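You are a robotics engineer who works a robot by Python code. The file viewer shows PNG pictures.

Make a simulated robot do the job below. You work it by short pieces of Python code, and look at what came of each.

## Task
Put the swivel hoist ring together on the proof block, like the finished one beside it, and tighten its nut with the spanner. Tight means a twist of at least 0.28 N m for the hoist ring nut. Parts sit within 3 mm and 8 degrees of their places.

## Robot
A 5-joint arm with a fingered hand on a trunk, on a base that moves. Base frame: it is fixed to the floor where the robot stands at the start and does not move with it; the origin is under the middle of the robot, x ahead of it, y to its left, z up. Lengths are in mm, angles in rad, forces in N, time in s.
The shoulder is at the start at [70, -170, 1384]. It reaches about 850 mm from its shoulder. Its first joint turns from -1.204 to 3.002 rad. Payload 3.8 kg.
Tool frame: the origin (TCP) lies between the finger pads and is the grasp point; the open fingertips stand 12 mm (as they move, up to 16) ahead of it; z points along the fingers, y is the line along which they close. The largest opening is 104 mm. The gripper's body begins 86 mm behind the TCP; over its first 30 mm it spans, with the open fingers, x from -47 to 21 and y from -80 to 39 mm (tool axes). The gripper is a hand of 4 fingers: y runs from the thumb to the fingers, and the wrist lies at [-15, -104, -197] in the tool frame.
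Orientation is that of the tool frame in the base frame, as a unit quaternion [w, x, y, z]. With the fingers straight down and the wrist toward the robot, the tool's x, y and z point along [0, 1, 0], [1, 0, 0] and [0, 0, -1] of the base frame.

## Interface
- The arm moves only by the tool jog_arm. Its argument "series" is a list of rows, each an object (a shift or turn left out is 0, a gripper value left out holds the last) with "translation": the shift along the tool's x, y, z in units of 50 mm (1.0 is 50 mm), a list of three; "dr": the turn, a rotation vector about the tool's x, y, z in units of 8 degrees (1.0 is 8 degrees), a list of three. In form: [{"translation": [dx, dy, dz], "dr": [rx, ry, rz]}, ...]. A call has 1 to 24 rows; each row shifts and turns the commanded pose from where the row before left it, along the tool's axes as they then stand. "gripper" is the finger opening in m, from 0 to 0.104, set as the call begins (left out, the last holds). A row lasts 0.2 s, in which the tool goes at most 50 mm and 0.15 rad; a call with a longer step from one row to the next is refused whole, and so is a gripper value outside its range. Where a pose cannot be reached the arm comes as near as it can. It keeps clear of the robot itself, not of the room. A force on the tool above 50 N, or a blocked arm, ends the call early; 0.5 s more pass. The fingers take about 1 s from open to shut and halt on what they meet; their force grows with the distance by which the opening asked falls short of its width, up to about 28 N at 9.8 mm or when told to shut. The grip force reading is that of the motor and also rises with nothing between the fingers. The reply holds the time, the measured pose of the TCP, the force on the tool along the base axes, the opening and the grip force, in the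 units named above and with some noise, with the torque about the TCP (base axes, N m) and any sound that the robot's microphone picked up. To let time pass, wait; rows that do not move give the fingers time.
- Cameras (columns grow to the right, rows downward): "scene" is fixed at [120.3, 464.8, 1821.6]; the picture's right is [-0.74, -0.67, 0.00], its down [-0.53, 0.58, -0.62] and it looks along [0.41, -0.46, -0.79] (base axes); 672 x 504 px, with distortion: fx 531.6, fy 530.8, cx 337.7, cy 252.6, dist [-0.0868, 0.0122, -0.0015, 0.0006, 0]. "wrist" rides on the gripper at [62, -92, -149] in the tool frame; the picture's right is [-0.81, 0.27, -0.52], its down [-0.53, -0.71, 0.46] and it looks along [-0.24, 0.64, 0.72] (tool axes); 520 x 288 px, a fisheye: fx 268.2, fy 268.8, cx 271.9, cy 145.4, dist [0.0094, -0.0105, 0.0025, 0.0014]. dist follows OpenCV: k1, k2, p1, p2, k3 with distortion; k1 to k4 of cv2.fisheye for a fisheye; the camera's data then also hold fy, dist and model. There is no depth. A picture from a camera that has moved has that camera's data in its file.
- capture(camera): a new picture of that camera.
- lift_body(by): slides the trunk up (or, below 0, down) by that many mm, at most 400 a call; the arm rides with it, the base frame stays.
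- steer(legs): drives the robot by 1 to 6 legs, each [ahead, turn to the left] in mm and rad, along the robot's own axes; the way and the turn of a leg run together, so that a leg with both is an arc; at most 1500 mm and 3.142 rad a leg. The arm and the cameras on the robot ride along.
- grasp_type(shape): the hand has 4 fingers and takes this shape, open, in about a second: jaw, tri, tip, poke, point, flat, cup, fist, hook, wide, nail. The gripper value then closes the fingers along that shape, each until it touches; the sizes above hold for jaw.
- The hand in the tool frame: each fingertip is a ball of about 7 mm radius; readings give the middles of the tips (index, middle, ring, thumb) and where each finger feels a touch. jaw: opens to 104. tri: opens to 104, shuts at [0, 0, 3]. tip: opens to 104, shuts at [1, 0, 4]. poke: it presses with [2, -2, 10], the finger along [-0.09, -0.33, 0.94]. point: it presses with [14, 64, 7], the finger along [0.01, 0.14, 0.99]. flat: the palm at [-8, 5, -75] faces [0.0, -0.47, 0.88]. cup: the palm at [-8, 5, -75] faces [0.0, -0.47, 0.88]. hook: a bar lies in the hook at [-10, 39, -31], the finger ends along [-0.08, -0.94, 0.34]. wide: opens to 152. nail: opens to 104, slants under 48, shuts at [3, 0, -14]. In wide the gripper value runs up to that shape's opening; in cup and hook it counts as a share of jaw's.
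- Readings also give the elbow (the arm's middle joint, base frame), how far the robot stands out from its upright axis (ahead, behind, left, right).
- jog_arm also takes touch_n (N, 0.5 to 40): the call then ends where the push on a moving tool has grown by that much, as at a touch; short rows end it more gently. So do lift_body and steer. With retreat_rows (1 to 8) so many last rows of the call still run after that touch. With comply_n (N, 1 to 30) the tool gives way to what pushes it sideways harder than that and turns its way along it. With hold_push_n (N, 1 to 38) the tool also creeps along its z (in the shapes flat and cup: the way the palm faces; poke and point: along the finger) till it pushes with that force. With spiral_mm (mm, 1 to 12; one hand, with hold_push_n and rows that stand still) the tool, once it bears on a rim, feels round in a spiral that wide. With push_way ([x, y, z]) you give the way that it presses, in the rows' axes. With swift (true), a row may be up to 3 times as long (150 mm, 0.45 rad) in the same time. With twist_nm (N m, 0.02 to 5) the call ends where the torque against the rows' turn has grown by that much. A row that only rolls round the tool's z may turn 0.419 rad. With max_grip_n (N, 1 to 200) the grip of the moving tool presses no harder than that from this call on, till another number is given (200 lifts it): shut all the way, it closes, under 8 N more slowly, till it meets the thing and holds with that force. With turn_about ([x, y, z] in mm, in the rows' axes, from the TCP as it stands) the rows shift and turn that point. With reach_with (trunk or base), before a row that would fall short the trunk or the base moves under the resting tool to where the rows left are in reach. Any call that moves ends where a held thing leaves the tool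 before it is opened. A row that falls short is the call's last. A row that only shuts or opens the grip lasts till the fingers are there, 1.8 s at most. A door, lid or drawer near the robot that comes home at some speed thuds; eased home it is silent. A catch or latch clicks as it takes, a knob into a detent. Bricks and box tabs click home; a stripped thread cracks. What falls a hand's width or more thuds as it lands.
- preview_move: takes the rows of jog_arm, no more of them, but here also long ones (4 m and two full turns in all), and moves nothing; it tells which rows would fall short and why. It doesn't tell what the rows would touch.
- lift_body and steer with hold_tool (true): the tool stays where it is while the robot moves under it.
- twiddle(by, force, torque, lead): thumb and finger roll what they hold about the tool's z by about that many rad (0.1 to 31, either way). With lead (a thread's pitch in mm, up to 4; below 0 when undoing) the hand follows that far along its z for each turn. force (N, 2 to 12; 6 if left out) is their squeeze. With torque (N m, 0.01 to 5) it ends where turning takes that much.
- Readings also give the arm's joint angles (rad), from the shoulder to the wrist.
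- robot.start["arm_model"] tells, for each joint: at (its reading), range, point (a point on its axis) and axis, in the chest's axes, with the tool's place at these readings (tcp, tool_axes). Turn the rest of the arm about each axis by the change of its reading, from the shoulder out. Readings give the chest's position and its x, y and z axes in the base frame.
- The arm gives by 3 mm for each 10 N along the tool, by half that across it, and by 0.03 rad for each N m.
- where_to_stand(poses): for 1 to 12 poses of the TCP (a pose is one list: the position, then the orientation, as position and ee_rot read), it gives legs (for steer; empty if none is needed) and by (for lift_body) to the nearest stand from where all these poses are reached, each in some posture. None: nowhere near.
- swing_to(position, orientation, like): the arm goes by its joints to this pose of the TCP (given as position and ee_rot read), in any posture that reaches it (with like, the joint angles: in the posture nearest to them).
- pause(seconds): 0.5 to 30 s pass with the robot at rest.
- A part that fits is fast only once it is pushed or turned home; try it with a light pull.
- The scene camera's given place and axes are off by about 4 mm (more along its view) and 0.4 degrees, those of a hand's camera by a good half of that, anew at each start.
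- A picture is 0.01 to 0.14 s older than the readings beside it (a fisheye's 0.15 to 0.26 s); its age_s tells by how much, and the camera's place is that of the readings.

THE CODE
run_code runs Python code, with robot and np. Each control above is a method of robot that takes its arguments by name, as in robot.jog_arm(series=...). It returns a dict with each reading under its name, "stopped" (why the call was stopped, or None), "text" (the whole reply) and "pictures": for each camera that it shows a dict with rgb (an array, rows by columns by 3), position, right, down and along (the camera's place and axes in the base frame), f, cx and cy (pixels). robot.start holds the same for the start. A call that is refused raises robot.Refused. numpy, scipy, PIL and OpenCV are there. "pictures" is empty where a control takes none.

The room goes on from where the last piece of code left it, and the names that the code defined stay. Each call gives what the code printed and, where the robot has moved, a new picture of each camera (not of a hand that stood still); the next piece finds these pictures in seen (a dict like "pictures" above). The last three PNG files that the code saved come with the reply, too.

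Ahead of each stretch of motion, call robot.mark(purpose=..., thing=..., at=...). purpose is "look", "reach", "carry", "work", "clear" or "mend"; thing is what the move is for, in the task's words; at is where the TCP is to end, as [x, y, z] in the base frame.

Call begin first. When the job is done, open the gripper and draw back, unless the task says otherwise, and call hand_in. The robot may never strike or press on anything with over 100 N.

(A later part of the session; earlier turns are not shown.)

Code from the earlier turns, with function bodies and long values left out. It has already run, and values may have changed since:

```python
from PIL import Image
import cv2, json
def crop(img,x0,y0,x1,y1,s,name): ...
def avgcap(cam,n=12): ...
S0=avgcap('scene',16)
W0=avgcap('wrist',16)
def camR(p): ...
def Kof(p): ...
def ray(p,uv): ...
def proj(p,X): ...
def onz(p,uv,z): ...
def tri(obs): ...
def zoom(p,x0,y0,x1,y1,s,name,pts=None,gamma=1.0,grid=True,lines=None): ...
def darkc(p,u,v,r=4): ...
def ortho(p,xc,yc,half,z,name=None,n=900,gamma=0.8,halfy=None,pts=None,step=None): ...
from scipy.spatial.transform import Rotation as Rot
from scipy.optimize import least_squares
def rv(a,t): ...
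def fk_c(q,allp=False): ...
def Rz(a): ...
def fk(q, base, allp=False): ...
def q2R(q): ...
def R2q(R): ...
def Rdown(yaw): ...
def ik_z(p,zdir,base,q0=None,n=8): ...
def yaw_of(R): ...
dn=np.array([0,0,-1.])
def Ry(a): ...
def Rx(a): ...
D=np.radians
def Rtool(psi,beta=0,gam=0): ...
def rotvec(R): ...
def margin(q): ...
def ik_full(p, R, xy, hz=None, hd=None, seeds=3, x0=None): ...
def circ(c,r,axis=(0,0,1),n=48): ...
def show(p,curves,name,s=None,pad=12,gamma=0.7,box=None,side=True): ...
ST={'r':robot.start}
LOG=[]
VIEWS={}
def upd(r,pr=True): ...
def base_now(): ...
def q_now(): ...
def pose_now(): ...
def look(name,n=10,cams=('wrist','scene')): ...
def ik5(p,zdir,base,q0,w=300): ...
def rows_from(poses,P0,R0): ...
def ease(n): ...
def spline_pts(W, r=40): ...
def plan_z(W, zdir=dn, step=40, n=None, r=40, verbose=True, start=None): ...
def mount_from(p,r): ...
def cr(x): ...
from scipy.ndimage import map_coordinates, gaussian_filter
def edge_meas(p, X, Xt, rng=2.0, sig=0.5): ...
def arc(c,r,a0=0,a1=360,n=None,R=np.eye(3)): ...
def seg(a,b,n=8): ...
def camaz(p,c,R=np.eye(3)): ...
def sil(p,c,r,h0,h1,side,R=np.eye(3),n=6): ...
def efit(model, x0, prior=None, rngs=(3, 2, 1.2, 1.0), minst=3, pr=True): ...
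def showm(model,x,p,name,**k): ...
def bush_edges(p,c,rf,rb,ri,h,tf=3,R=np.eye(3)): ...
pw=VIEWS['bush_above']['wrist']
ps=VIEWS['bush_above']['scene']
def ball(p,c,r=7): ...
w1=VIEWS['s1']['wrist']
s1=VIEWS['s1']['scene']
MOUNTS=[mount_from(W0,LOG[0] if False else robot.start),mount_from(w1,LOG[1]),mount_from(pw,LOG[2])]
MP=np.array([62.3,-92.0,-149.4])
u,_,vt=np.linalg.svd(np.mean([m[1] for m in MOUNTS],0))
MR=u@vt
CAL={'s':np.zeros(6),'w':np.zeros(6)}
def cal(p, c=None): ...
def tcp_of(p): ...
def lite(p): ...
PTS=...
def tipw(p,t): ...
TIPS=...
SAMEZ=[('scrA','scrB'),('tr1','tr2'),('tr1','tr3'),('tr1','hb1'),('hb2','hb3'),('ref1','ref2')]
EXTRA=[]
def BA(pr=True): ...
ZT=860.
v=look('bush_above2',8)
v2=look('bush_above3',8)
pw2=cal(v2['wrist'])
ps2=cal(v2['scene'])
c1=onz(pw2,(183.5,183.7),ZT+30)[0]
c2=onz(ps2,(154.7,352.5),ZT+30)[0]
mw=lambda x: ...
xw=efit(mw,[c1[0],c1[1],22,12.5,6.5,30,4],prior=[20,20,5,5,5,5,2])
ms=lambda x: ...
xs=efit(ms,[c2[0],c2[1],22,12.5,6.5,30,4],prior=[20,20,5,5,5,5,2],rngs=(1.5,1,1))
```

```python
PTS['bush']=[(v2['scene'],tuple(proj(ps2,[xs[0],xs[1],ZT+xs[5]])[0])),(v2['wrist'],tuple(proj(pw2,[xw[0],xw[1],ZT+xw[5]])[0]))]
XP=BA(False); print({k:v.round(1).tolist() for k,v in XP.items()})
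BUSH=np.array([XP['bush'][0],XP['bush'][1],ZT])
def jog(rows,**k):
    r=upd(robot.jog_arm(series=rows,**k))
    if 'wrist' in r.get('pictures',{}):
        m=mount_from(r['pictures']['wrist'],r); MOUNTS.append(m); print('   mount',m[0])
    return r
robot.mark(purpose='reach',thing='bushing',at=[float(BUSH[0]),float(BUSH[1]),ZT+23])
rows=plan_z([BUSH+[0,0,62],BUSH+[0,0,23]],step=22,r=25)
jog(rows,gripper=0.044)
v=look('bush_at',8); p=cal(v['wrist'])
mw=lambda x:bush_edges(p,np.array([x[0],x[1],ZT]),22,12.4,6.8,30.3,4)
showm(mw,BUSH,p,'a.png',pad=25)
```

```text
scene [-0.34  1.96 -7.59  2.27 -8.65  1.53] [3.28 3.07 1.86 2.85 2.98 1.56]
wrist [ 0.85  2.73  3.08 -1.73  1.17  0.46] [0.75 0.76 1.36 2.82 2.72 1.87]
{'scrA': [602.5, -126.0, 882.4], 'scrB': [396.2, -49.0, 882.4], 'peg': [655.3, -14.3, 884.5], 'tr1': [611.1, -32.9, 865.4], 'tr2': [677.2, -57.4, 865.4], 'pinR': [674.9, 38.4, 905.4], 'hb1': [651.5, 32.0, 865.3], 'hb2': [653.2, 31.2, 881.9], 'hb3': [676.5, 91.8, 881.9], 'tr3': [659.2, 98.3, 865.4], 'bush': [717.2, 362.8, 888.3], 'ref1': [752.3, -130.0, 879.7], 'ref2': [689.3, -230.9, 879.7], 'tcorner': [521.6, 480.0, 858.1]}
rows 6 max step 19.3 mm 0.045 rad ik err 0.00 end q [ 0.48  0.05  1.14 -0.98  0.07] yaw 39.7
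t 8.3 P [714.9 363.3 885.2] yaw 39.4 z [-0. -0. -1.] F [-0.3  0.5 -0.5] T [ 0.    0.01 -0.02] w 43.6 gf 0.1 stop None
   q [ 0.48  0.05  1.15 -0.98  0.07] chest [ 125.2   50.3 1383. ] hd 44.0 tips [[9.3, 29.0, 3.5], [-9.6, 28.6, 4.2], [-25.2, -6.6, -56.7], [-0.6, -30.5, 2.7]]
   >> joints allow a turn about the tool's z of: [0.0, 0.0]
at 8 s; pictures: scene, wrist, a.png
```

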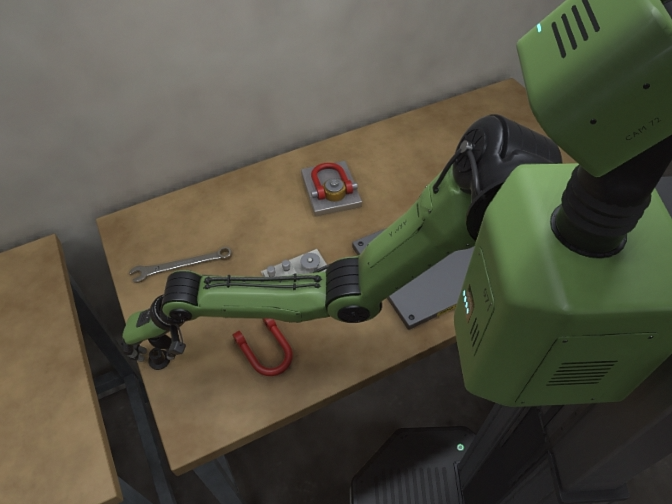

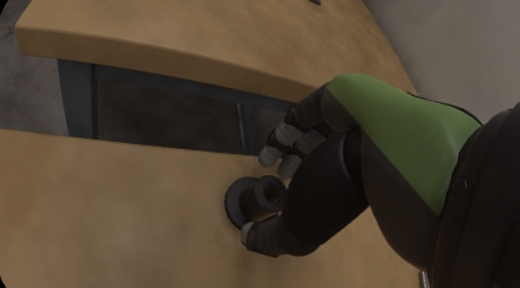

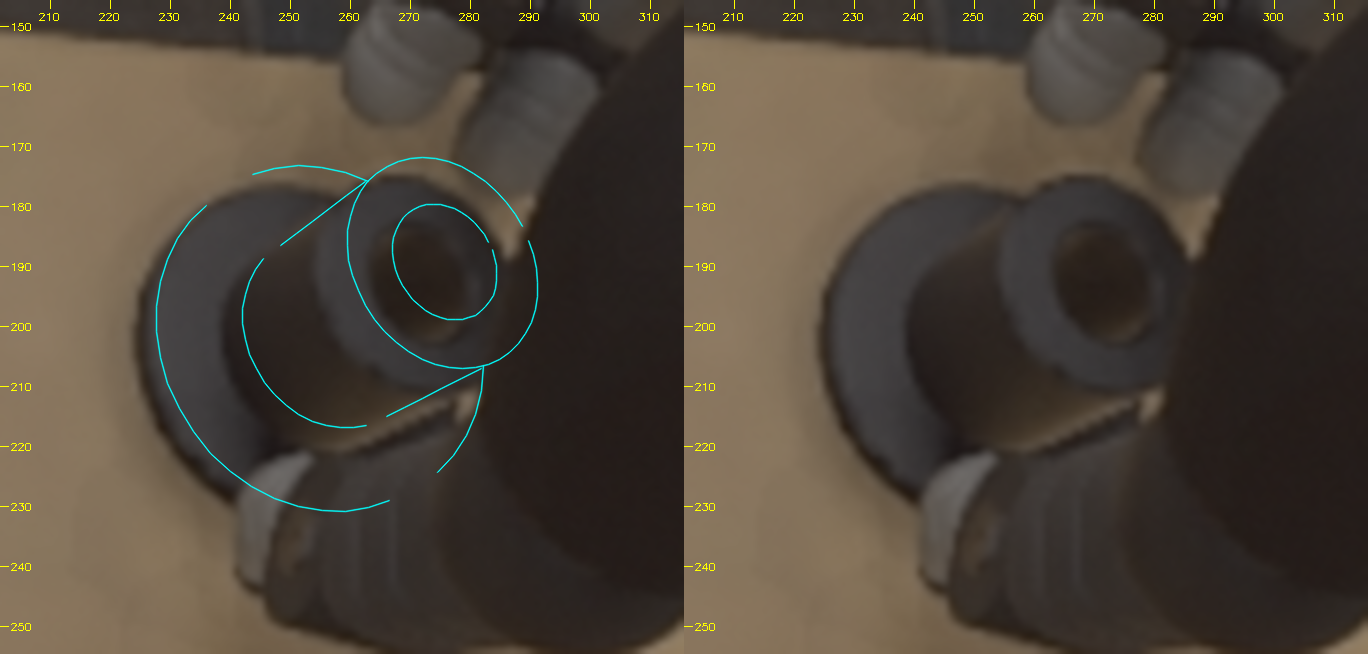

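```python
old=VIEWS['bush_at']['wrist']
upd(robot.pause(seconds=0.5))
v=look('bush_at2',8); p=cal(v['wrist'])
print(tcp_of(old)[0],tcp_of(p)[0],tcp_of(p)[1][:,2]*1000, mount_from(v['wrist'],ST['r'])[0])
def bush_part(p,c,R=np.eye(3),rf=22,rb=12.4,ri=6.8,h=30.3,tf=4):
    az=camaz(p,c,R); z=R[:,2]
    return [(p,arc(c+h*z,ri,R=R)),(p,arc(c+h*z,rb,az-40,az+190,R=R) if False else arc(c+h*z,rb,az-170,az+60,R=R)),(p,arc(c,rf,az-85,az+20,R=R)),(p,arc(c+tf*z,rb,az-75,az+50,R=R))]
for q in (cal(old),p):
    mw=lambda x:bush_part(q,np.array([x[0],x[1],ZT]))
    x=efit(mw,BUSH[:2]+[-3,0],rngs=(3,3,2,1.2))
showm(mw,x,p,'a.png',pad=25)
```

```text
t 8.8 P [715.  363.2 884.9] yaw 39.4 z [-0. -0. -1.] F [ 0.1 -0.8  0.2] T [0.03 0.   0.  ] w 43.6 gf 0.0 stop None
   q [ 0.48  0.05  1.15 -0.98  0.07] chest [ 125.3   50.3 1383. ] hd 44.0 tips [[9.3, 29.0, 3.5], [-9.6, 28.6, 4.2], [-25.2, -6.6, -56.7], [-0.6, -30.5, 2.7]]
   >> mean force: [0.26, -0.19, -0.15]
[714.74 362.49 883.77] [714.84 362.38 883.47] [  -4.6    -2.38 -999.99] [  62.    -92.42 -148.01]
fit [713.1  362.01] rms 0.43 px n 80
fit [713.56 362.11] rms 0.53 px n 82
at 9 s; pictures: scene, wrist, a.png
```

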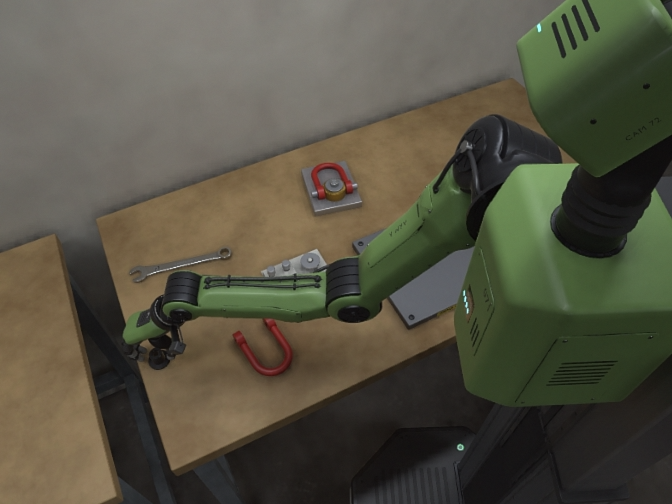

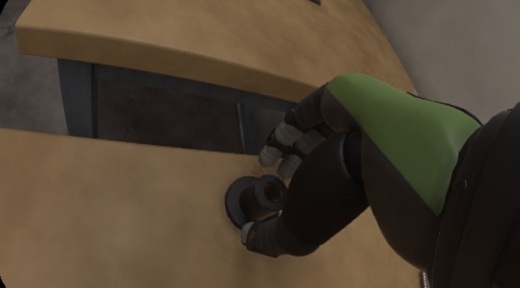

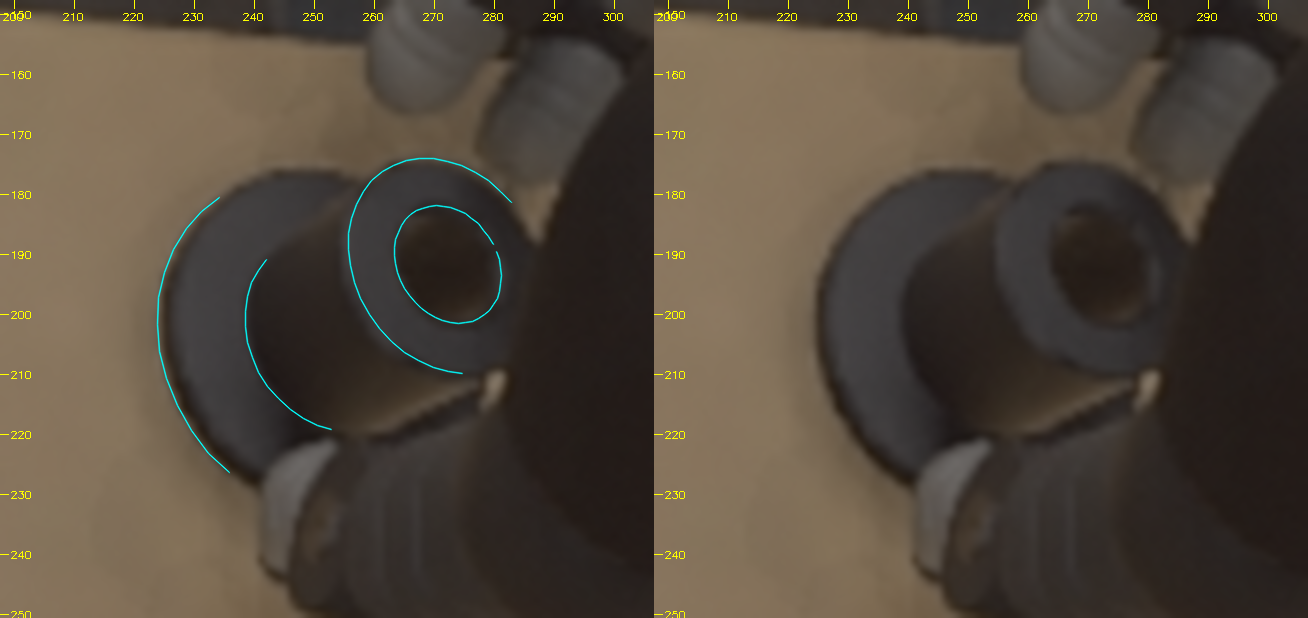

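```python
Z0={'translation':[0,0,0],'dr':[0,0,0]}
jog([Z0],gripper=0.0,max_grip_n=18)
print(ST['r']['text'])
robot.mark(purpose='carry',thing='bushing',at=[458,-192,903])
b=base_now(); B=Rz(b[2])
# where the hand must be, in the robot's axes, to arrive over the stud after the turn
STUD=np.array([*onz(cal(S0),(427.0,259.4),882)[0]]); print('stud',STUD)
for hd in (-20,-15,-10,-5,0):
    s=ik_z(STUD+[0,0,90],dn,(b[0],b[1],D(hd),b[3]),n=3); print(hd,[(x.round(2).tolist(),round(yaw_of(fk(x,(b[0],b[1],D(hd),b[3]))[1]),1)) for x in s])
```

```text
t 10.3 P [714.9 363.1 884.8] yaw 39.4 z [-0. -0. -1.] F [ 0.6 -1.4 -0.4] T [0.02 0.01 0.02] w 18.4 gf 17.7 stop None
   q [ 0.48  0.05  1.15 -0.98  0.07] chest [ 125.3   50.2 1383. ] hd 44.0 tips [[9.0, 14.9, 4.4], [-9.1, 15.1, 3.3], [-25.0, -7.0, -58.2], [0.3, -17.9, 2.3]]
   >> mean force: [-0.12, 0.23, 0.21]
   >> touch: [[7.3, 11.0, 4.3], [-7.4, 9.9, 4.7], -, [0.1, -13.7, 2.8]]
   >> joints allow a turn about the tool's z of: [0.0, 0.0]
clock: 10.3
position: [714.9, 363.1, 884.8]
ee_rot: [-0.002, 0.427, 0.904, -0.001]
force: [0.6, -1.4, -0.4]
mean force: [-0.12, 0.23, 0.21]
ft_torque: [0.02, 0.01, 0.02]
grip_width: 18.4
gripper_force: 17.7
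shape: tri
fingertips: [[9.0, 14.9, 4.4], [-9.1, 15.1, 3.3], [-25.0, -7.0, -58.2], [0.3, -17.9, 2.3]]
touch: [[7.3, 11.0, 4.3], [-7.4, 9.9, 4.7], -, [0.1, -13.7, 2.8]]
joint angles: [0.478, 0.047, 0.0, 1.145, 0.0, -0.983, 0.073]
elbow: [435.1, 92.4, 1096.7]
joints allow a turn about the tool's z of: [0.0, 0.0]
trunk travel left (down, up): [-836.0, 104.0]
robot x, y, heading: [127.4, 50.2, 0.767]
stands out: [695.0, 272.0, 309.0, 309.0]
chest position: [125.3, 50.2, 1383.0]
chest axes: [[0.7197, 0.6943, 0.0], [-0.6943, 0.7197, 0.0002], [0.0001, -0.0001, 1.0]]
stud [ 461.08 -191.12  882.  ]
-20 [([-0.17, -0.15, 2.3, -1.49, -0.24], np.float64(-10.4))]
-15 [([-0.22, -0.03, 2.34, -1.48, -0.05], np.float64(-13.2))]
-10 [([-0.27, 0.1, 2.38, -1.47, 0.15], np.float64(-15.6))]
-5 [([-0.33, 0.23, 2.41, -1.46, 0.37], np.float64(-17.6))]
0 [([-0.41, 0.37, 2.45, -1.45, 0.59], np.float64(-19.3))]
at 10 s; pictures: scene, wrist
```

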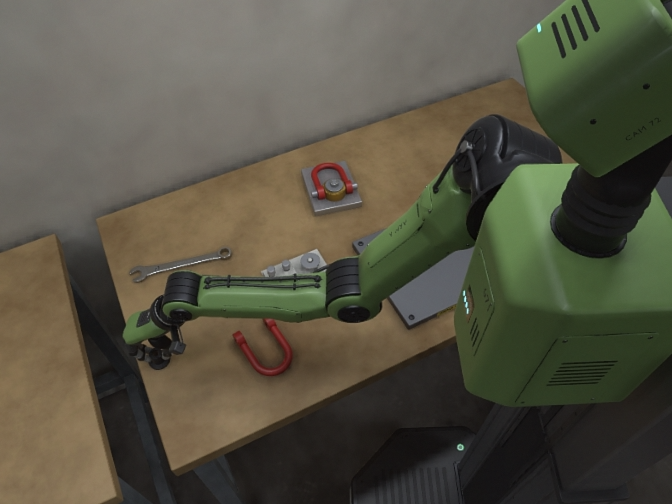

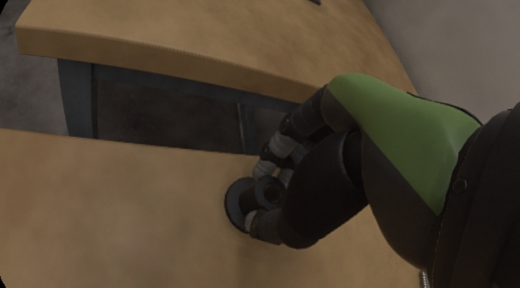

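```python
v=look('bush_grip',8)
def to_after_turn(Pw,hd):
    # the place now that comes to Pw when the base turns on the spot to heading hd
    b=base_now(); c=np.array([b[0],b[1],0]); return c+Rz(b[2]-hd)@(np.array(Pw,float)-c)
def turn_to(hd): return upd(robot.steer(legs=[[0,float(hd-base_now()[2])]]))
HD=D(-17)
Pt=to_after_turn(STUD+[-6,-18,108],HD); P,R=pose_now(); print(Pt)
rows=plan_z([P+[0,0,60],Pt],step=38,r=50)
jog(rows)
turn_to(HD)
upd(robot.pause(seconds=0.5))
v=look('stud1',10); p=cal(v['wrist'])
show(p,[circ(STUD,5),circ(STUD+[0,0,48],5)],'a.png',pad=50)
```

```text
[512.06 212.71 990.  ]
rows 11 max step 36.6 mm 0.016 rad ik err 0.00 end q [-0.18 -0.01  2.37 -1.55 -0.01] yaw 44.4
t 13.1 P [511.4 212.4 987.6] yaw 44.4 z [-0.  0. -1.] F [-0.1 -1.1 -1.8] T [ 0.04 -0.01 -0.01] w 17.3 gf 18.4 stop None
   q [-0.18 -0.01  2.37 -1.54 -0.01] chest [ 125.5   50.5 1383. ] hd 44.0 tips [[9.0, 14.9, 4.4], [-9.1, 15.1, 3.3], [-25.2, -5.0, -65.0], [0.3, -17.9, 2.3]]
   >> touch: [[7.1, 11.3, 4.0], [-7.2, 10.3, 4.0], -, [-0.4, -12.7, 3.3]]
   >> joints allow a turn about the tool's z of: [0.0, 0.0]
t 16.2 P [ 456.6 -205.6  985.6] yaw -16.2 z [ 0.    0.01 -1.  ] F [ 0.2 -0.1 -1.8] T [ 0.01  0.02 -0.01] w 17.3 gf 18.2 stop None
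   q [-0.18 -0.01  2.37 -1.54 -0.01] chest [ 125.3   50.2 1383.6] hd -16.5 tips [[9.0, 14.9, 4.4], [-9.1, 15.1, 3.3], [-25.2, -5.0, -65.0], [0.3, -17.9, 2.3]]
   >> touch: [[6.5, 9.9, 3.4], [-7.3, 11.0, 4.2], -, [0.5, -13.1, 3.6]]
t 16.7 P [ 456.5 -205.3  985.9] yaw -16.2 z [ 0.    0.01 -1.  ] F [ 0.1  0.7 -2.1] T [ 0.01 -0.02  0.03] w 17.3 gf 17.3 stop None
   q [-0.18 -0.01  2.37 -1.54 -0.01] chest [ 124.8   50.2 1383.6] hd -16.5 tips [[9.0, 14.9, 4.4], [-9.1, 15.1, 3.3], [-25.2, -5.0, -65.0], [0.3, -17.9, 2.3]]
   >> mean force: [0.24, 0.21, -1.64]
   >> touch: [[7.6, 11.0, 4.4], [-6.6, 11.2, 4.4], -, [-0.4, -13.4, 2.7]]
at 17 s; pictures: scene, wrist, a.png
```

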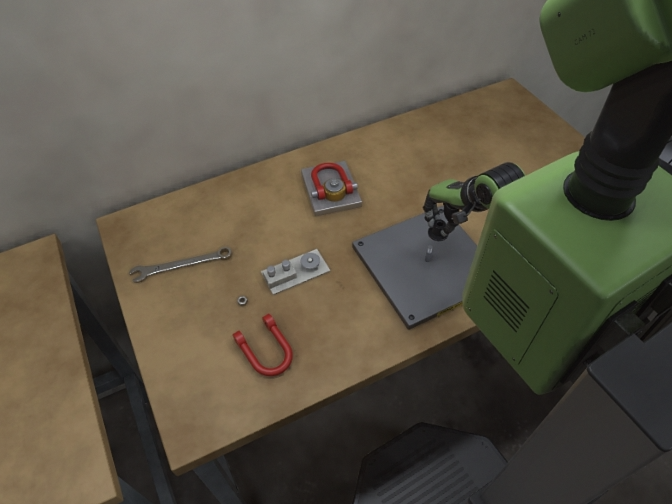

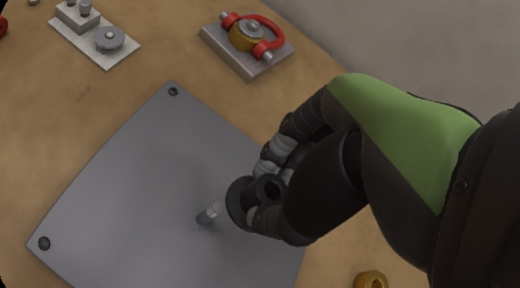

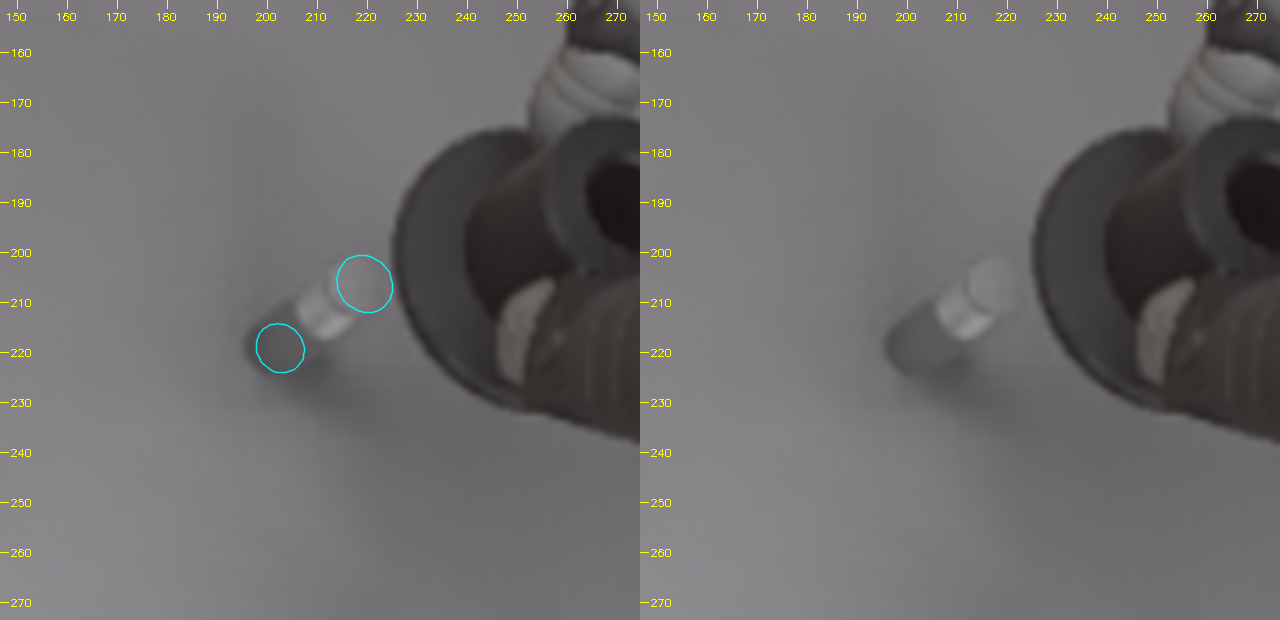

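```python
w3=VIEWS['stud1']['wrist']; s3=VIEWS['stud1']['scene']
zoom(w3,20,0,180,100,8,'a.png',gamma=0.7)
zoom(w3,190,0,305,90,10,'b.png',gamma=0.7)
show(cal(w3),[circ(STUD,5)],'c.png',box=(190,195,230,230),s=18,gamma=1.0)
print(darkc(w3,173.3,91.5,6),darkc(w3,43.7,243.5,9))
```

```text
[172.87  91.07] [ 43.77 243.24]
at 17 s; pictures: a.png, b.png, c.png
```

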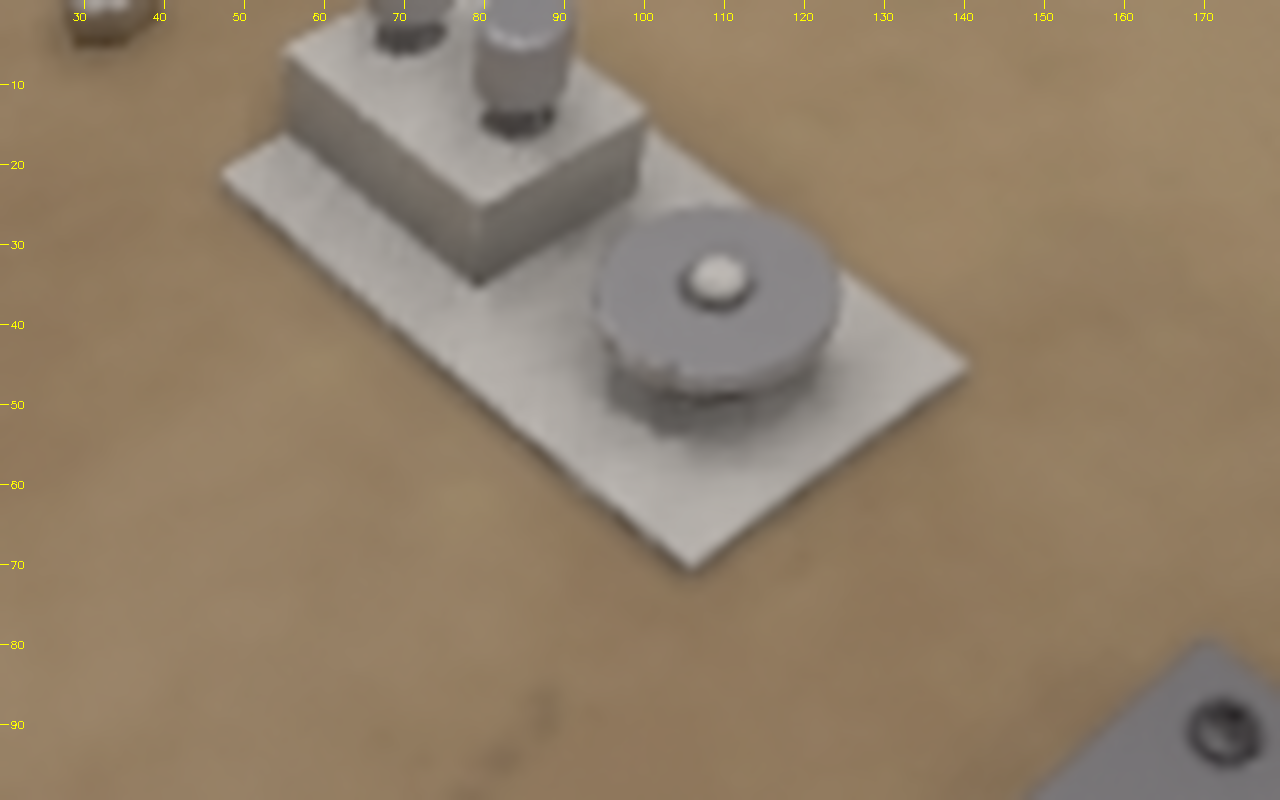

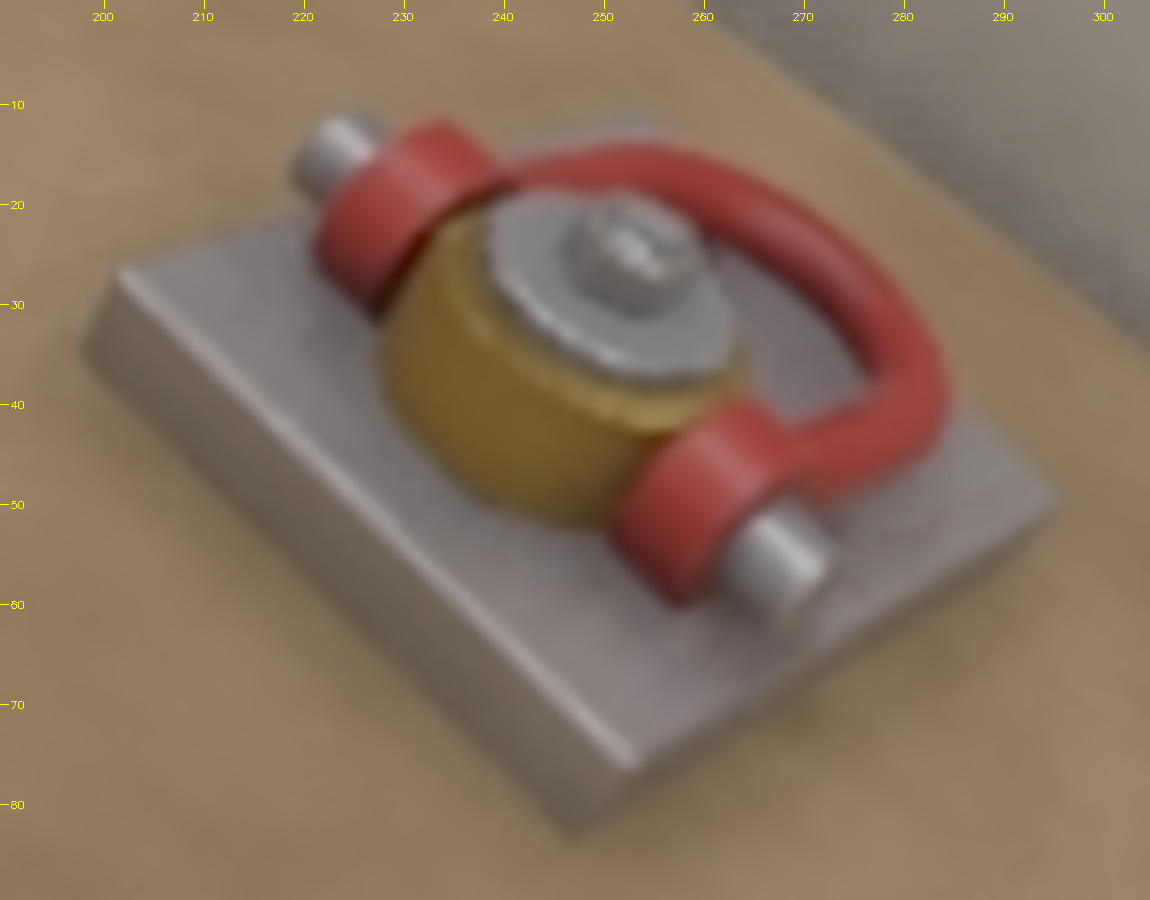

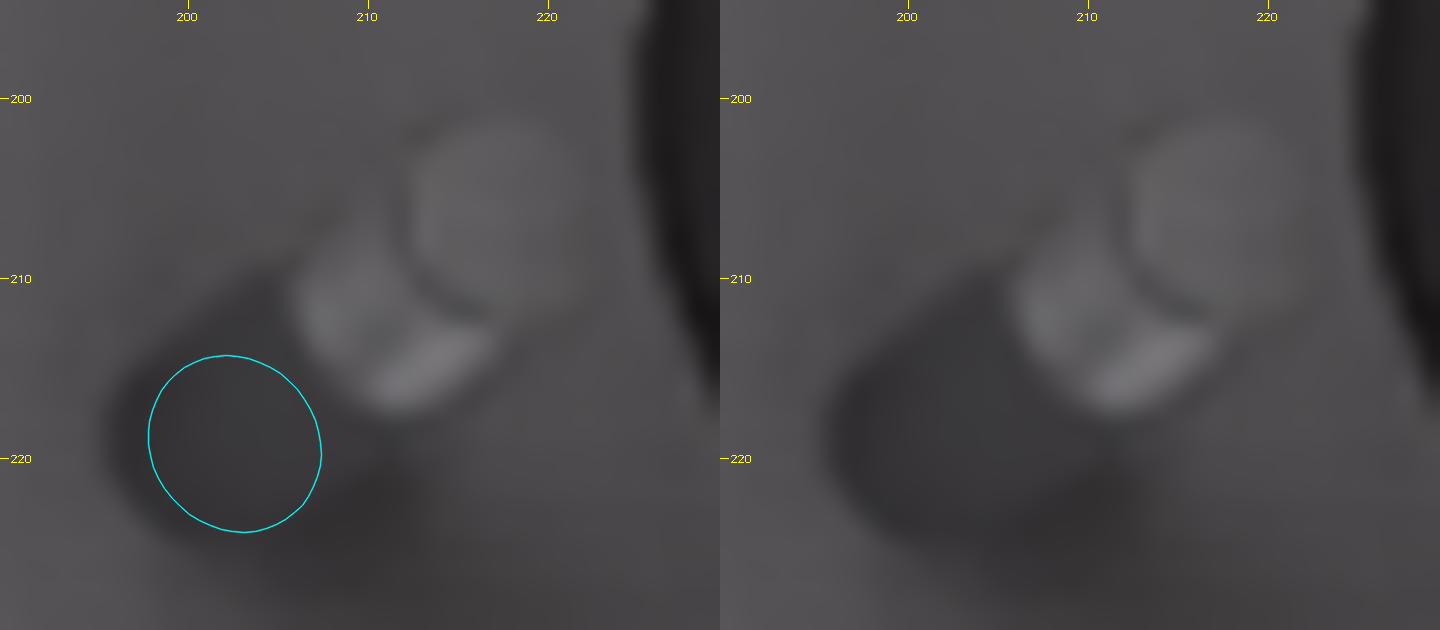

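```python
for n,uv in {'scrA':(172.87,91.07),'scrB':(43.77,243.24),'peg':(109.2,33.8),'tr1':(106,70.8),'tr2':(140.8,45.2),'tr3':(47,21.2),'hb1':(79.3,35.3),'hb2':(79.7,25),'hb3':(55.2,5.3),'ref1':(201.7,26.7),'ref2':(253,76.7)}.items(): PTS[n].append((w3,uv))
PTS['studb']=[(S0,(427.0,259.3)),(W0,(277.0,143.5)),(w3,(201.0,218.9))]
PTS['studt']=[(S0,(429.8,246.1)),(w3,(217.3,206.6))]
PTS['scrC']=[(S0,tuple(darkc(S0,440.6,210.5,3)))]
PTS['scrD']=[(W0,tuple(darkc(W0,289,270,6)))]
PTS['bush'].append((VIEWS['bush_at2']['wrist'],tuple(proj(cal(VIEWS['bush_at2']['wrist']),[713.56,362.11,890.3])[0])))
SAMEZ+=[('scrA','scrC'),('scrA','scrD'),('scrA','studb')]
EXTRA=[lambda X:(X['studb']-X['studt'])[:2]/0.15, lambda X:((X['scrA']+X['scrB']+X['scrC']+X['scrD'])/4-X['studb'])[:2]/1.0, lambda X:(X['scrA']+X['scrD']-X['scrB']-X['scrC'])[:2]/0.3]
VD={}
def vkey(p): 
    raw=p.get('raw') or (np.array(p['position'],float),)
    return tuple(np.round(raw[0],2))
def calv(p):
    return cal(p,CAL['w']+VD.get(vkey(p),0)) if p['model']=='fisheye' else cal(p)
from scipy.sparse import lil_matrix
def BA(pr=True):
    names=list(PTS)
    X0=[XP[n] if n in XP else (tri([(cal(p),uv) for p,uv in PTS[n]])[0] if len(PTS[n])>1 else onz(cal(PTS[n][0][0]),PTS[n][0][1],882)[0]) for n in names]
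    G={}
    for i,n in enumerate(names):
        for p,uv in PTS[n]:
            k=vkey(p); G.setdefault(k,{'p':lite(p),'i':[],'uv':[]}); G[k]['i'].append(i); G[k]['uv'].append(uv)
    wk=[k for k in G if G[k]['p']['model']=='fisheye']; nw=len(wk)
    TS=[(X,uv,s) for p,X,uv,s in TIPS if p['model']!='fisheye']; TW=[(lite(p),X,uv,s) for p,X,uv,s in TIPS if p['model']=='fisheye']
    sl=lite(S0)
    def f(x,det=False):
        cs,cw=x[:6],x[6:12]; dv=x[12:12+6*nw].reshape(-1,6); XA=x[12+6*nw:].reshape(-1,3); X=dict(zip(names,XA)); out=[]
        for k,g in G.items():
            c=cal(g['p'],cw+dv[wk.index(k)] if k in wk else cs); e=proj(c,XA[g['i']])-np.array(g['uv']); out.append(e.ravel()/0.3)
            if det: print(k,{names[i]:v.round(1).tolist() for i,v in zip(g['i'],e)}, dv[wk.index(k)] if k in wk else '')
        c=cal(sl,cs)
        for Xt,uv,s in TS: out.append((proj(c,Xt)[0]-uv)/s)
        for p,Xt,uv,s in TW: out.append((proj(cal(p,cw),Xt)[0]-uv)/s)
        out.append(np.array([(X[a][2]-X[b][2])/0.3 for a,b in SAMEZ]))
        for g in EXTRA: out.append(np.atleast_1d(g(X)))
        out+=[cs/[4,4,7,7,7,7],cw/[2,2,3,4,4,4],(dv/[1,1,1,2,2,2]).ravel()]
        return np.concatenate(out)
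    r=least_squares(f,np.r_[CAL['s'],CAL['w'],np.ravel([VD.get(k,np.zeros(6)) for k in wk]),np.ravel(X0)],loss='soft_l1',f_scale=1.5)
    CAL['s']=r.x[:6];CAL['w']=r.x[6:12]
    for i,k in enumerate(wk): VD[k]=r.x[12+6*i:18+6*i]
    if pr: f(r.x,True)
    sd=np.sqrt(np.diag(np.linalg.inv(r.jac.T@r.jac))); print('scene',CAL['s'],sd[:6]); print('wrist',CAL['w'],sd[6:12])
    return dict(zip(names,r.x[12+6*nw:].reshape(-1,3)))
XP=BA(); print({k:v.round(1).tolist() for k,v in XP.items()})
```

```text
(np.float64(120.3), np.float64(464.8), np.float64(1821.6)) {'scrA': [0.2, -0.1], 'scrB': [0.1, -0.2], 'peg': [-0.0, 0.1], 'tr1': [0.4, 0.3], 'tr2': [0.1, 0.2], 'pinR': [0.1, -0.2], 'hb1': [-0.1, -0.1], 'hb2': [-0.1, -0.0], 'hb3': [0.0, -0.0], 'tr3': [-0.5, -0.2], 'bush': [-0.0, 0.1], 'ref1': [-0.0, -0.4], 'ref2': [0.0, 0.2], 'tcorner': [0.1, 0.2], 'studb': [-0.0, 0.0], 'studt': [-0.1, 0.1], 'scrC': [-0.1, 0.2]} 
(np.float64(237.1), np.float64(-95.6), np.float64(1130.6)) {'scrA': [0.2, -0.1], 'scrB': [0.0, -0.1], 'peg': [0.1, -0.1], 'tr1': [0.4, -0.0], 'tr2': [-0.0, 0.2], 'ref1': [-0.2, -0.2], 'ref2': [-0.2, -0.1], 'studb': [-0.4, 0.7], 'scrD': [0.1, -0.0]} [-0.14  0.54  0.05  0.21 -0.69  0.47]
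(np.float64(386.0), np.float64(-120.6), np.float64(1136.5)) {'scrA': [-0.1, -0.0], 'scrB': [-0.1, 0.0], 'peg': [0.0, 0.1], 'tr1': [-0.2, -0.3], 'tr2': [0.0, -0.3], 'hb1': [0.1, 0.4], 'hb2': [-0.1, 0.2], 'hb3': [-0.0, 0.1], 'tr3': [-0.1, -0.3], 'ref1': [0.0, 0.3], 'ref2': [0.3, 0.0], 'studb': [0.2, -0.0], 'studt': [0.0, -0.1]} [ 0.19 -0.38 -0.65 -0.47  0.02 -1.63]
(np.float64(361.8), np.float64(146.2), np.float64(1130.9)) {'pinR': [-0.1, -0.1], 'hb1': [-0.1, -0.2], 'hb2': [0.2, -0.0], 'hb3': [0.1, -0.1], 'tr3': [-0.3, 0.8], 'tcorner': [0.2, -0.0]} [ 0.57 -0.35  1.18  0.38  0.66  1.09]
(np.float64(631.4), np.float64(325.1), np.float64(1094.1)) {'bush': [-0.0, 0.0]} [-0.09  0.61 -0.12 -0.5  -0.11 -0.15]
(np.float64(604.9), np.float64(352.4), np.float64(1033.4)) {'bush': [0.0, -0.0]} [ 0.57 -0.29  0.05  0.21  0.38 -0.07]
scene [  1.14   0.03  -5.55  -0.15 -10.08   2.53] [3.04 2.83 1.65 2.65 2.73 1.47]
wrist [ 1.48  2.46  2.76 -2.23 -1.62 -0.63] [0.65 0.74 1.63 2.7  2.57 1.97]
{'scrA': [602.0, -125.5, 882.0], 'scrB': [395.9, -48.6, 881.9], 'peg': [654.7, -13.4, 884.1], 'tr1': [610.2, -32.6, 864.9], 'tr2': [676.0, -56.6, 864.9], 'pinR': [673.1, 40.0, 907.3], 'hb1': [652.2, 32.8, 865.0], 'hb2': [651.6, 32.9, 884.2], 'hb3': [674.6, 93.0, 884.2], 'tr3': [659.7, 98.4, 864.9], 'bush': [717.1, 362.4, 887.3], 'ref1': [751.9, -128.9, 879.1], 'ref2': [688.1, -229.4, 879.1], 'tcorner': [521.8, 479.8, 858.7], 'studb': [460.8, -189.6, 882.2], 'studt': [460.8, -189.6, 929.1], 'scrC': [524.6, -330.4, 882.0], 'scrD': [318.6, -253.4, 881.9]}
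at 17 s; pictures: none, as the robot has not moved
```

```python
STUD=XP['studb'].copy(); ZP=882.0
def tool_v(p):
    # tool pose that goes with the corrected view
    P,R=tcp_of(p); d=VD.get(vkey(p),np.zeros(6)); a=cal(p,CAL['w']); b=cal(p,CAL['w']+d)
    Q=camR(b).T@camR(a); return np.array(b['position'])+Q@(P-np.array(a['position'])),Q@R
def intool(p):
    # the picture, with its camera placed in the tool frame
    q=cal(p,CAL['w']); P,R=tcp_of(p); q['position']=R.T@(q['position']-P); q['right'],q['down'],q['along']=camR(q)@R; return q
FL=np.diag([1,-1,-1.])
def held_bush(p,name=None):
    q=intool(p)
    def m(x):
        R=Rot.from_rotvec([x[3]/100,x[4]/100,0]).as_matrix()@FL; c=np.array(x[:3]); az=camaz(q,c,R); z=R[:,2]
        return [(q,arc(c+30*z,6.7,az-200,az+40,R=R)),(q,arc(c+30*z,12.2,az-170,az+30,R=R)),(q,arc(c,21.8,az-85,az+25,R=R)),(q,arc(c+4*z,12.2,az-75,az+10,R=R))]
    x=efit(m,[0,0,25,0,0],prior=[3,3,0.7,3,3],rngs=(3,2,1.5,1.2))
    if name: showm(m,x,q,name,pad=12,gamma=0.6)
    return x
held_bush(VIEWS['bush_grip']['wrist'],'a.png'); xb=held_bush(w3,'b.png')
Pv,Rv=tool_v(w3); print('tool',Pv,Rv[:,2]*1000,'reading',pose_now()[0],pose_now()[1][:,2]*1000,'stud top in tool',Rv.T@(XP['studt']-Pv))
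```

```text
fit [ 0.46 -1.28 23.96 -0.44 -1.63] rms 0.44 px n 71
fit [ 0.    0.71 24.89  0.85 -1.35] rms 0.50 px n 77
tool [ 456.82 -205.3   987.47] [  -1.38    3.24 -999.99] reading [ 456.5 -205.3  985.9] [   0.8     5.6  -999.98] stud top in tool [16.01 -0.44 58.39]
at 17 s; pictures: a.png, b.png
```

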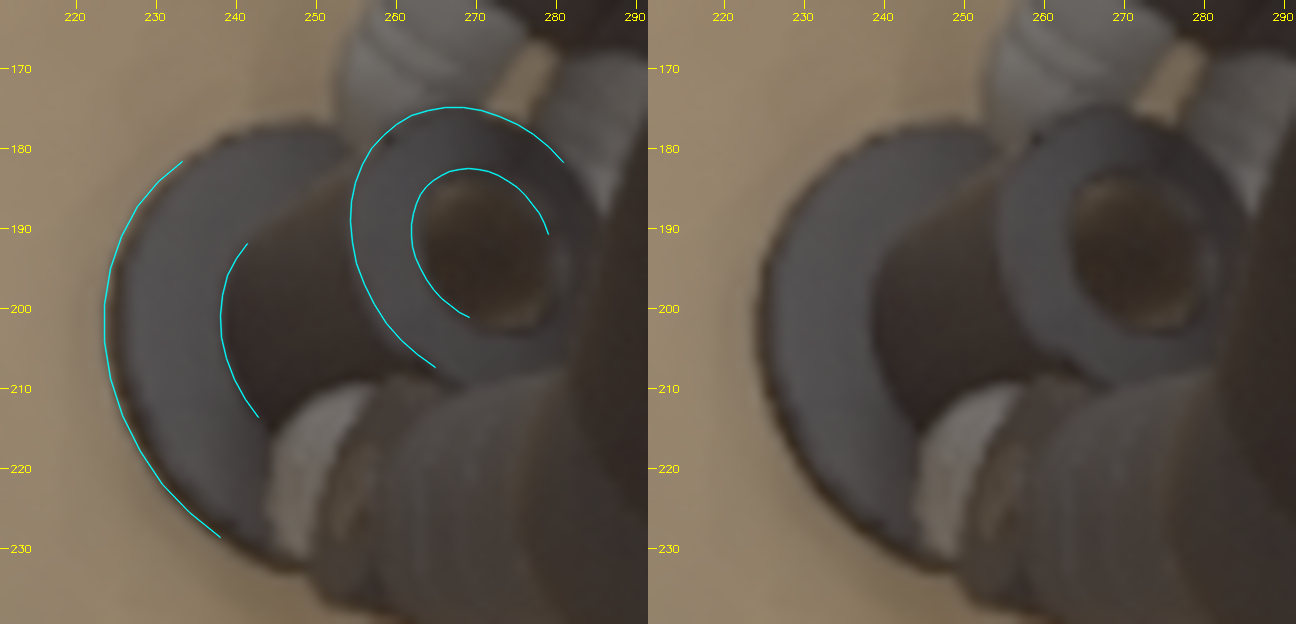

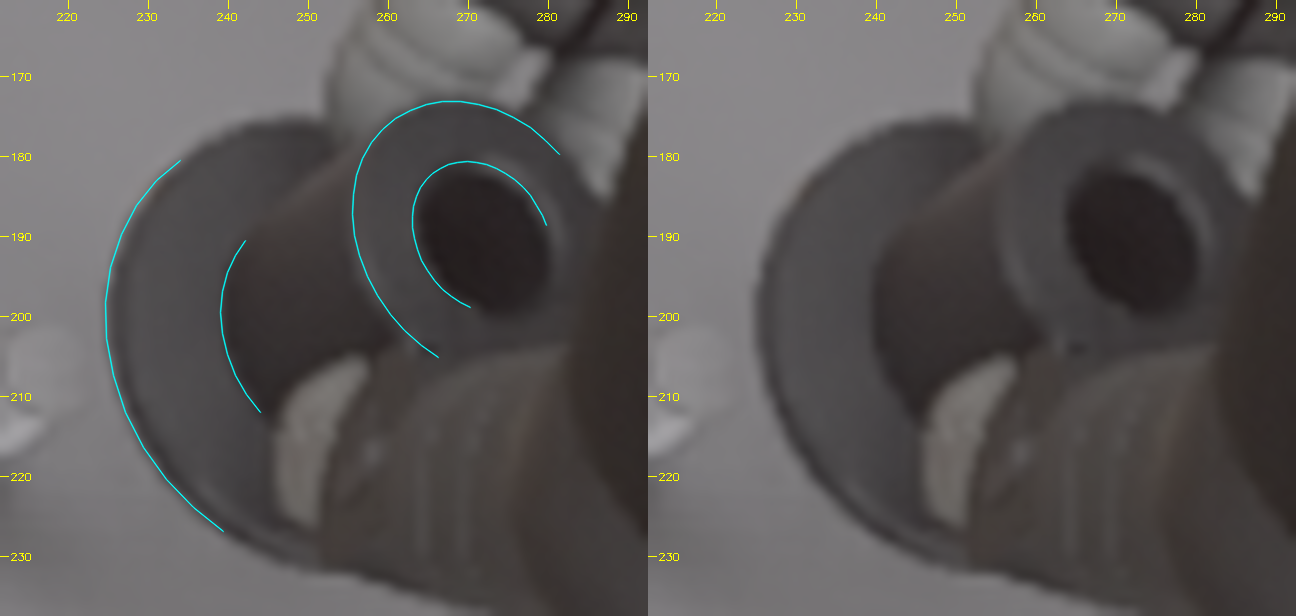

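```python
P,R=pose_now()
d=XP['studt']+[0,0,4]-(Pv+Rv@xb[:3]); print(d)
rows=plan_z([P+d*[1,1,0.5],P+d],step=14,r=12)
jog(rows)
upd(robot.pause(seconds=0.5),False)
v=look('stud2',8); w4=v['wrist']
def reg(p,names=('scrA','scrB','peg','tr1','tr2','ref1','ref2'),ref=None):
    # register a wrist view to the map by dark screws (centroids)
    pass
q=cal(w4); print(proj(q,[XP['scrA'],XP['scrB']]))
show(q,[circ(STUD,6),circ(XP['scrA'],5),circ(XP['scrB'],5)],'a.png',pad=20,side=False,s=4)
```

```text
[  3.31  15.81 -29.45]
rows 4 max step 11.7 mm 0.034 rad ik err 0.00 end q [-0.23 -0.07  2.29 -1.42 -0.11] yaw -12.4
t 17.8 P [ 459.3 -189.8  957.1] yaw -12.3 z [-0. -0. -1.] F [ 1.1 -0.2 -1.7] T [0.   0.04 0.02] w 17.3 gf 18.1 stop None
   q [-0.23 -0.07  2.29 -1.42 -0.11] chest [ 125.4   50.4 1383.2] hd -16.5 tips [[9.0, 14.9, 4.4], [-9.1, 15.1, 3.3], [-25.2, -5.0, -65.0], [0.3, -17.9, 2.3]]
   >> touch: [[6.5, 10.9, 3.8], [-6.6, 10.7, 4.1], -, [0.0, -12.8, 3.0]]
   >> joints allow a turn about the tool's z of: [0.0, 0.0]
[[198.96  81.55]
 [ 47.87 234.66]]
at 18 s; pictures: scene, wrist, a.png
```

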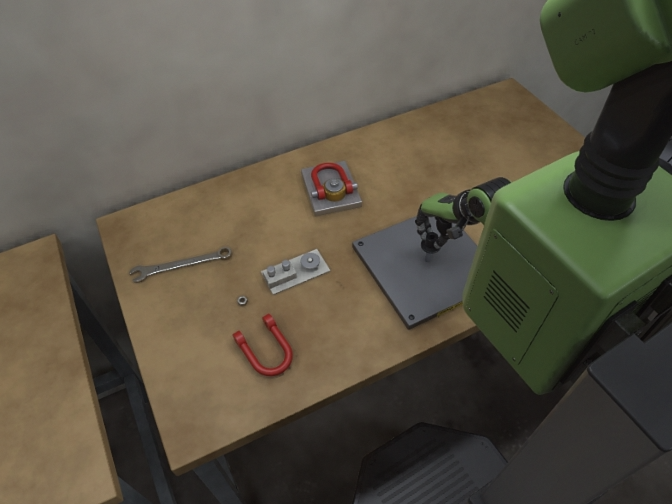

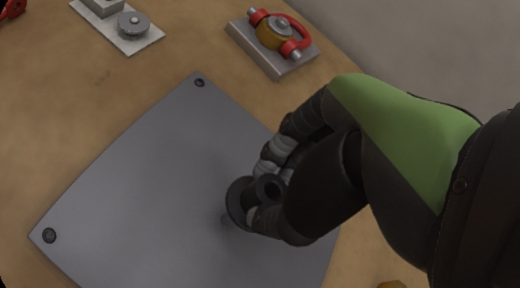

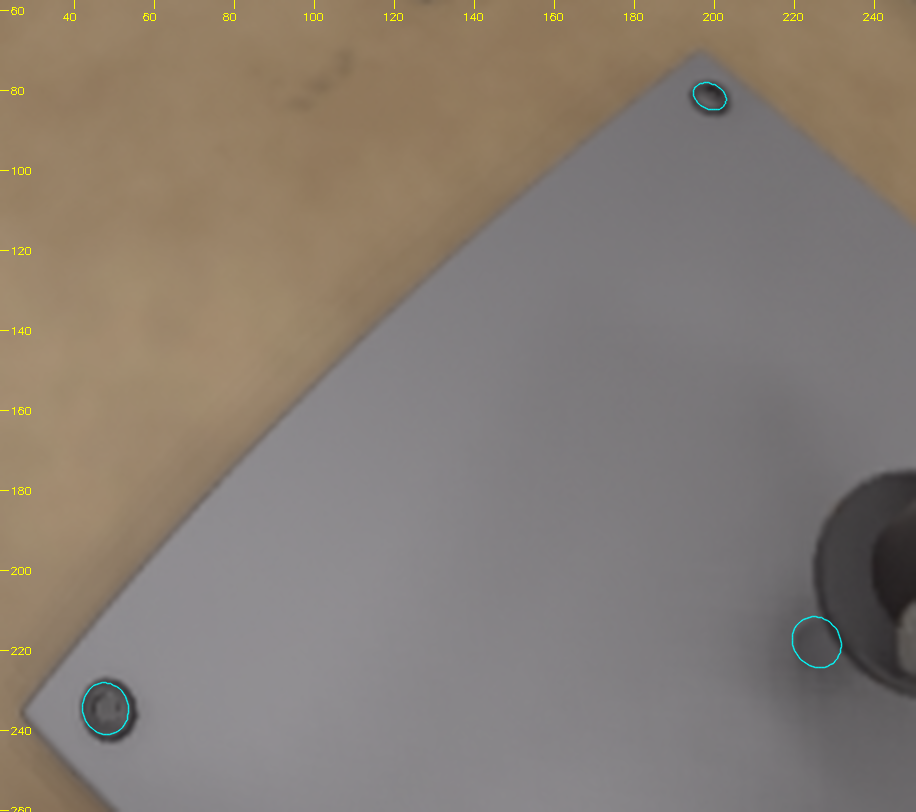

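```python
# model of the block: centre, yaw, half size, screw offset, screw radius
def plate_edges(p,x,occl=True):
    c=np.array([x[0],x[1],ZP]); R=Rz(x[2]/100); h=x[3]; out=[]
    cs=[c+R@np.array([a*h,b*h,0]) for a,b in ((1,1),(-1,1),(-1,-1),(1,-1))]
    for i in range(4): out.append(seg(cs[i]*0.97+cs[(i+1)%4]*0.03,cs[i]*0.03+cs[(i+1)%4]*0.97,24))
    for a,b in ((1,1),(-1,1),(-1,-1),(1,-1)): out.append(arc(c+R@np.array([a*x[4],b*x[4],0]),x[5],n=16))
    return out
HANDPOLY=np.array([[215,160],[250,140],[268,112],[325,75],[350,65],[520,100],[520,288],[215,288]],np.float32)
def free(p,X,poly=None):
    uv=proj(p,X); H,W=p['rgb'].shape[:2]
    ok=(uv[:,0]>4)&(uv[:,0]<W-4)&(uv[:,1]>4)&(uv[:,1]<H-4)&(((X-p['position'])@p['along'])>10)
    if p['model']=='fisheye': ok&=np.array([cv2.pointPolygonTest(HANDPOLY if poly is None else poly,(float(a),float(b)),False)<0 for a,b in uv])
    return ok
def masked(p,curves,masks): return [(p,(X[m],Xt[m])) for (X,Xt),m in zip(curves,masks) if m.sum()>0]
x0=[*STUD[:2],np.arctan2(*(XP['scrA']-XP['scrB'])[[1,0]])*100,120,110,6]
vs=[calv(w3),calv(W0)]
ms_=[[free(p,X) for X,_ in plate_edges(p,x0)] for p in vs]
m=lambda x:sum([masked(p,plate_edges(p,x),k) for p,k in zip(vs,ms_)],[])
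PLATE=efit(m,x0,rngs=(3,2,1.2))
def tray_edges():
    a,b,c=XP['tr1'],XP['tr2'],XP['tr3']; f=lambda a,b:seg(a*.95+b*.05,a*.05+b*.95,10)
    return [f(a,b),f(a,c),f(XP['hb1'],XP['hb2']),f(XP['hb2'],XP['hb3'])]
def register(p,name=None,extra=(),poly=None,base=True):
    cur=(plate_edges(p,PLATE)+tray_edges() if base else [])+list(extra); q0=cal(p); mk=[free(q0,X,poly) for X,_ in cur]
    edge_meas(p,*cur[0])
    m=lambda x:masked(cal(p,CAL['w']+x),cur,mk)
    x=efit(m,np.zeros(6),prior=[1.2,1.2,1.2,2.5,2.5,2.5],rngs=(3,2,1.2)); VD[vkey(p)]=x
    q=calv(p)
    if name: show(q,[X for _,(X,Xt) in m(x)],name,side=False,s=3)
    return q
old=VD[vkey(w3)].copy(); print(old); register(w3)
q=register(w4,'a.png')
for w in (w3,w4):
    Pv,Rv=tool_v(w); print('tool',Pv,Rv[:,2]*1000,'bore bottom',Pv+Rv@xb[:3],'stud top',XP['studt'])
```

```text
fit [ 460.38 -189.69  -35.69  123.06  109.7     6.29] rms 0.32 px n 136
[ 0.19 -0.38 -0.65 -0.47  0.02 -1.63]
fit [ 0.18  0.17 -0.6   0.56 -0.54 -0.15] rms 0.22 px n 116
fit [-0.41 -0.53 -0.45 -0.34 -0.02  0.08] rms 0.25 px n 102
tool [ 456.56 -205.31  987.16] [  -0.06    4.56 -999.99] bore bottom [ 457.24 -205.39  962.27] stud top [ 460.77 -189.61  929.12]
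tool [ 459.91 -189.79  957.35] [   -1.8      0.89 -1000.  ] bore bottom [ 460.55 -189.92  932.45] stud top [ 460.77 -189.61  929.12]
at 18 s; pictures: a.png
```

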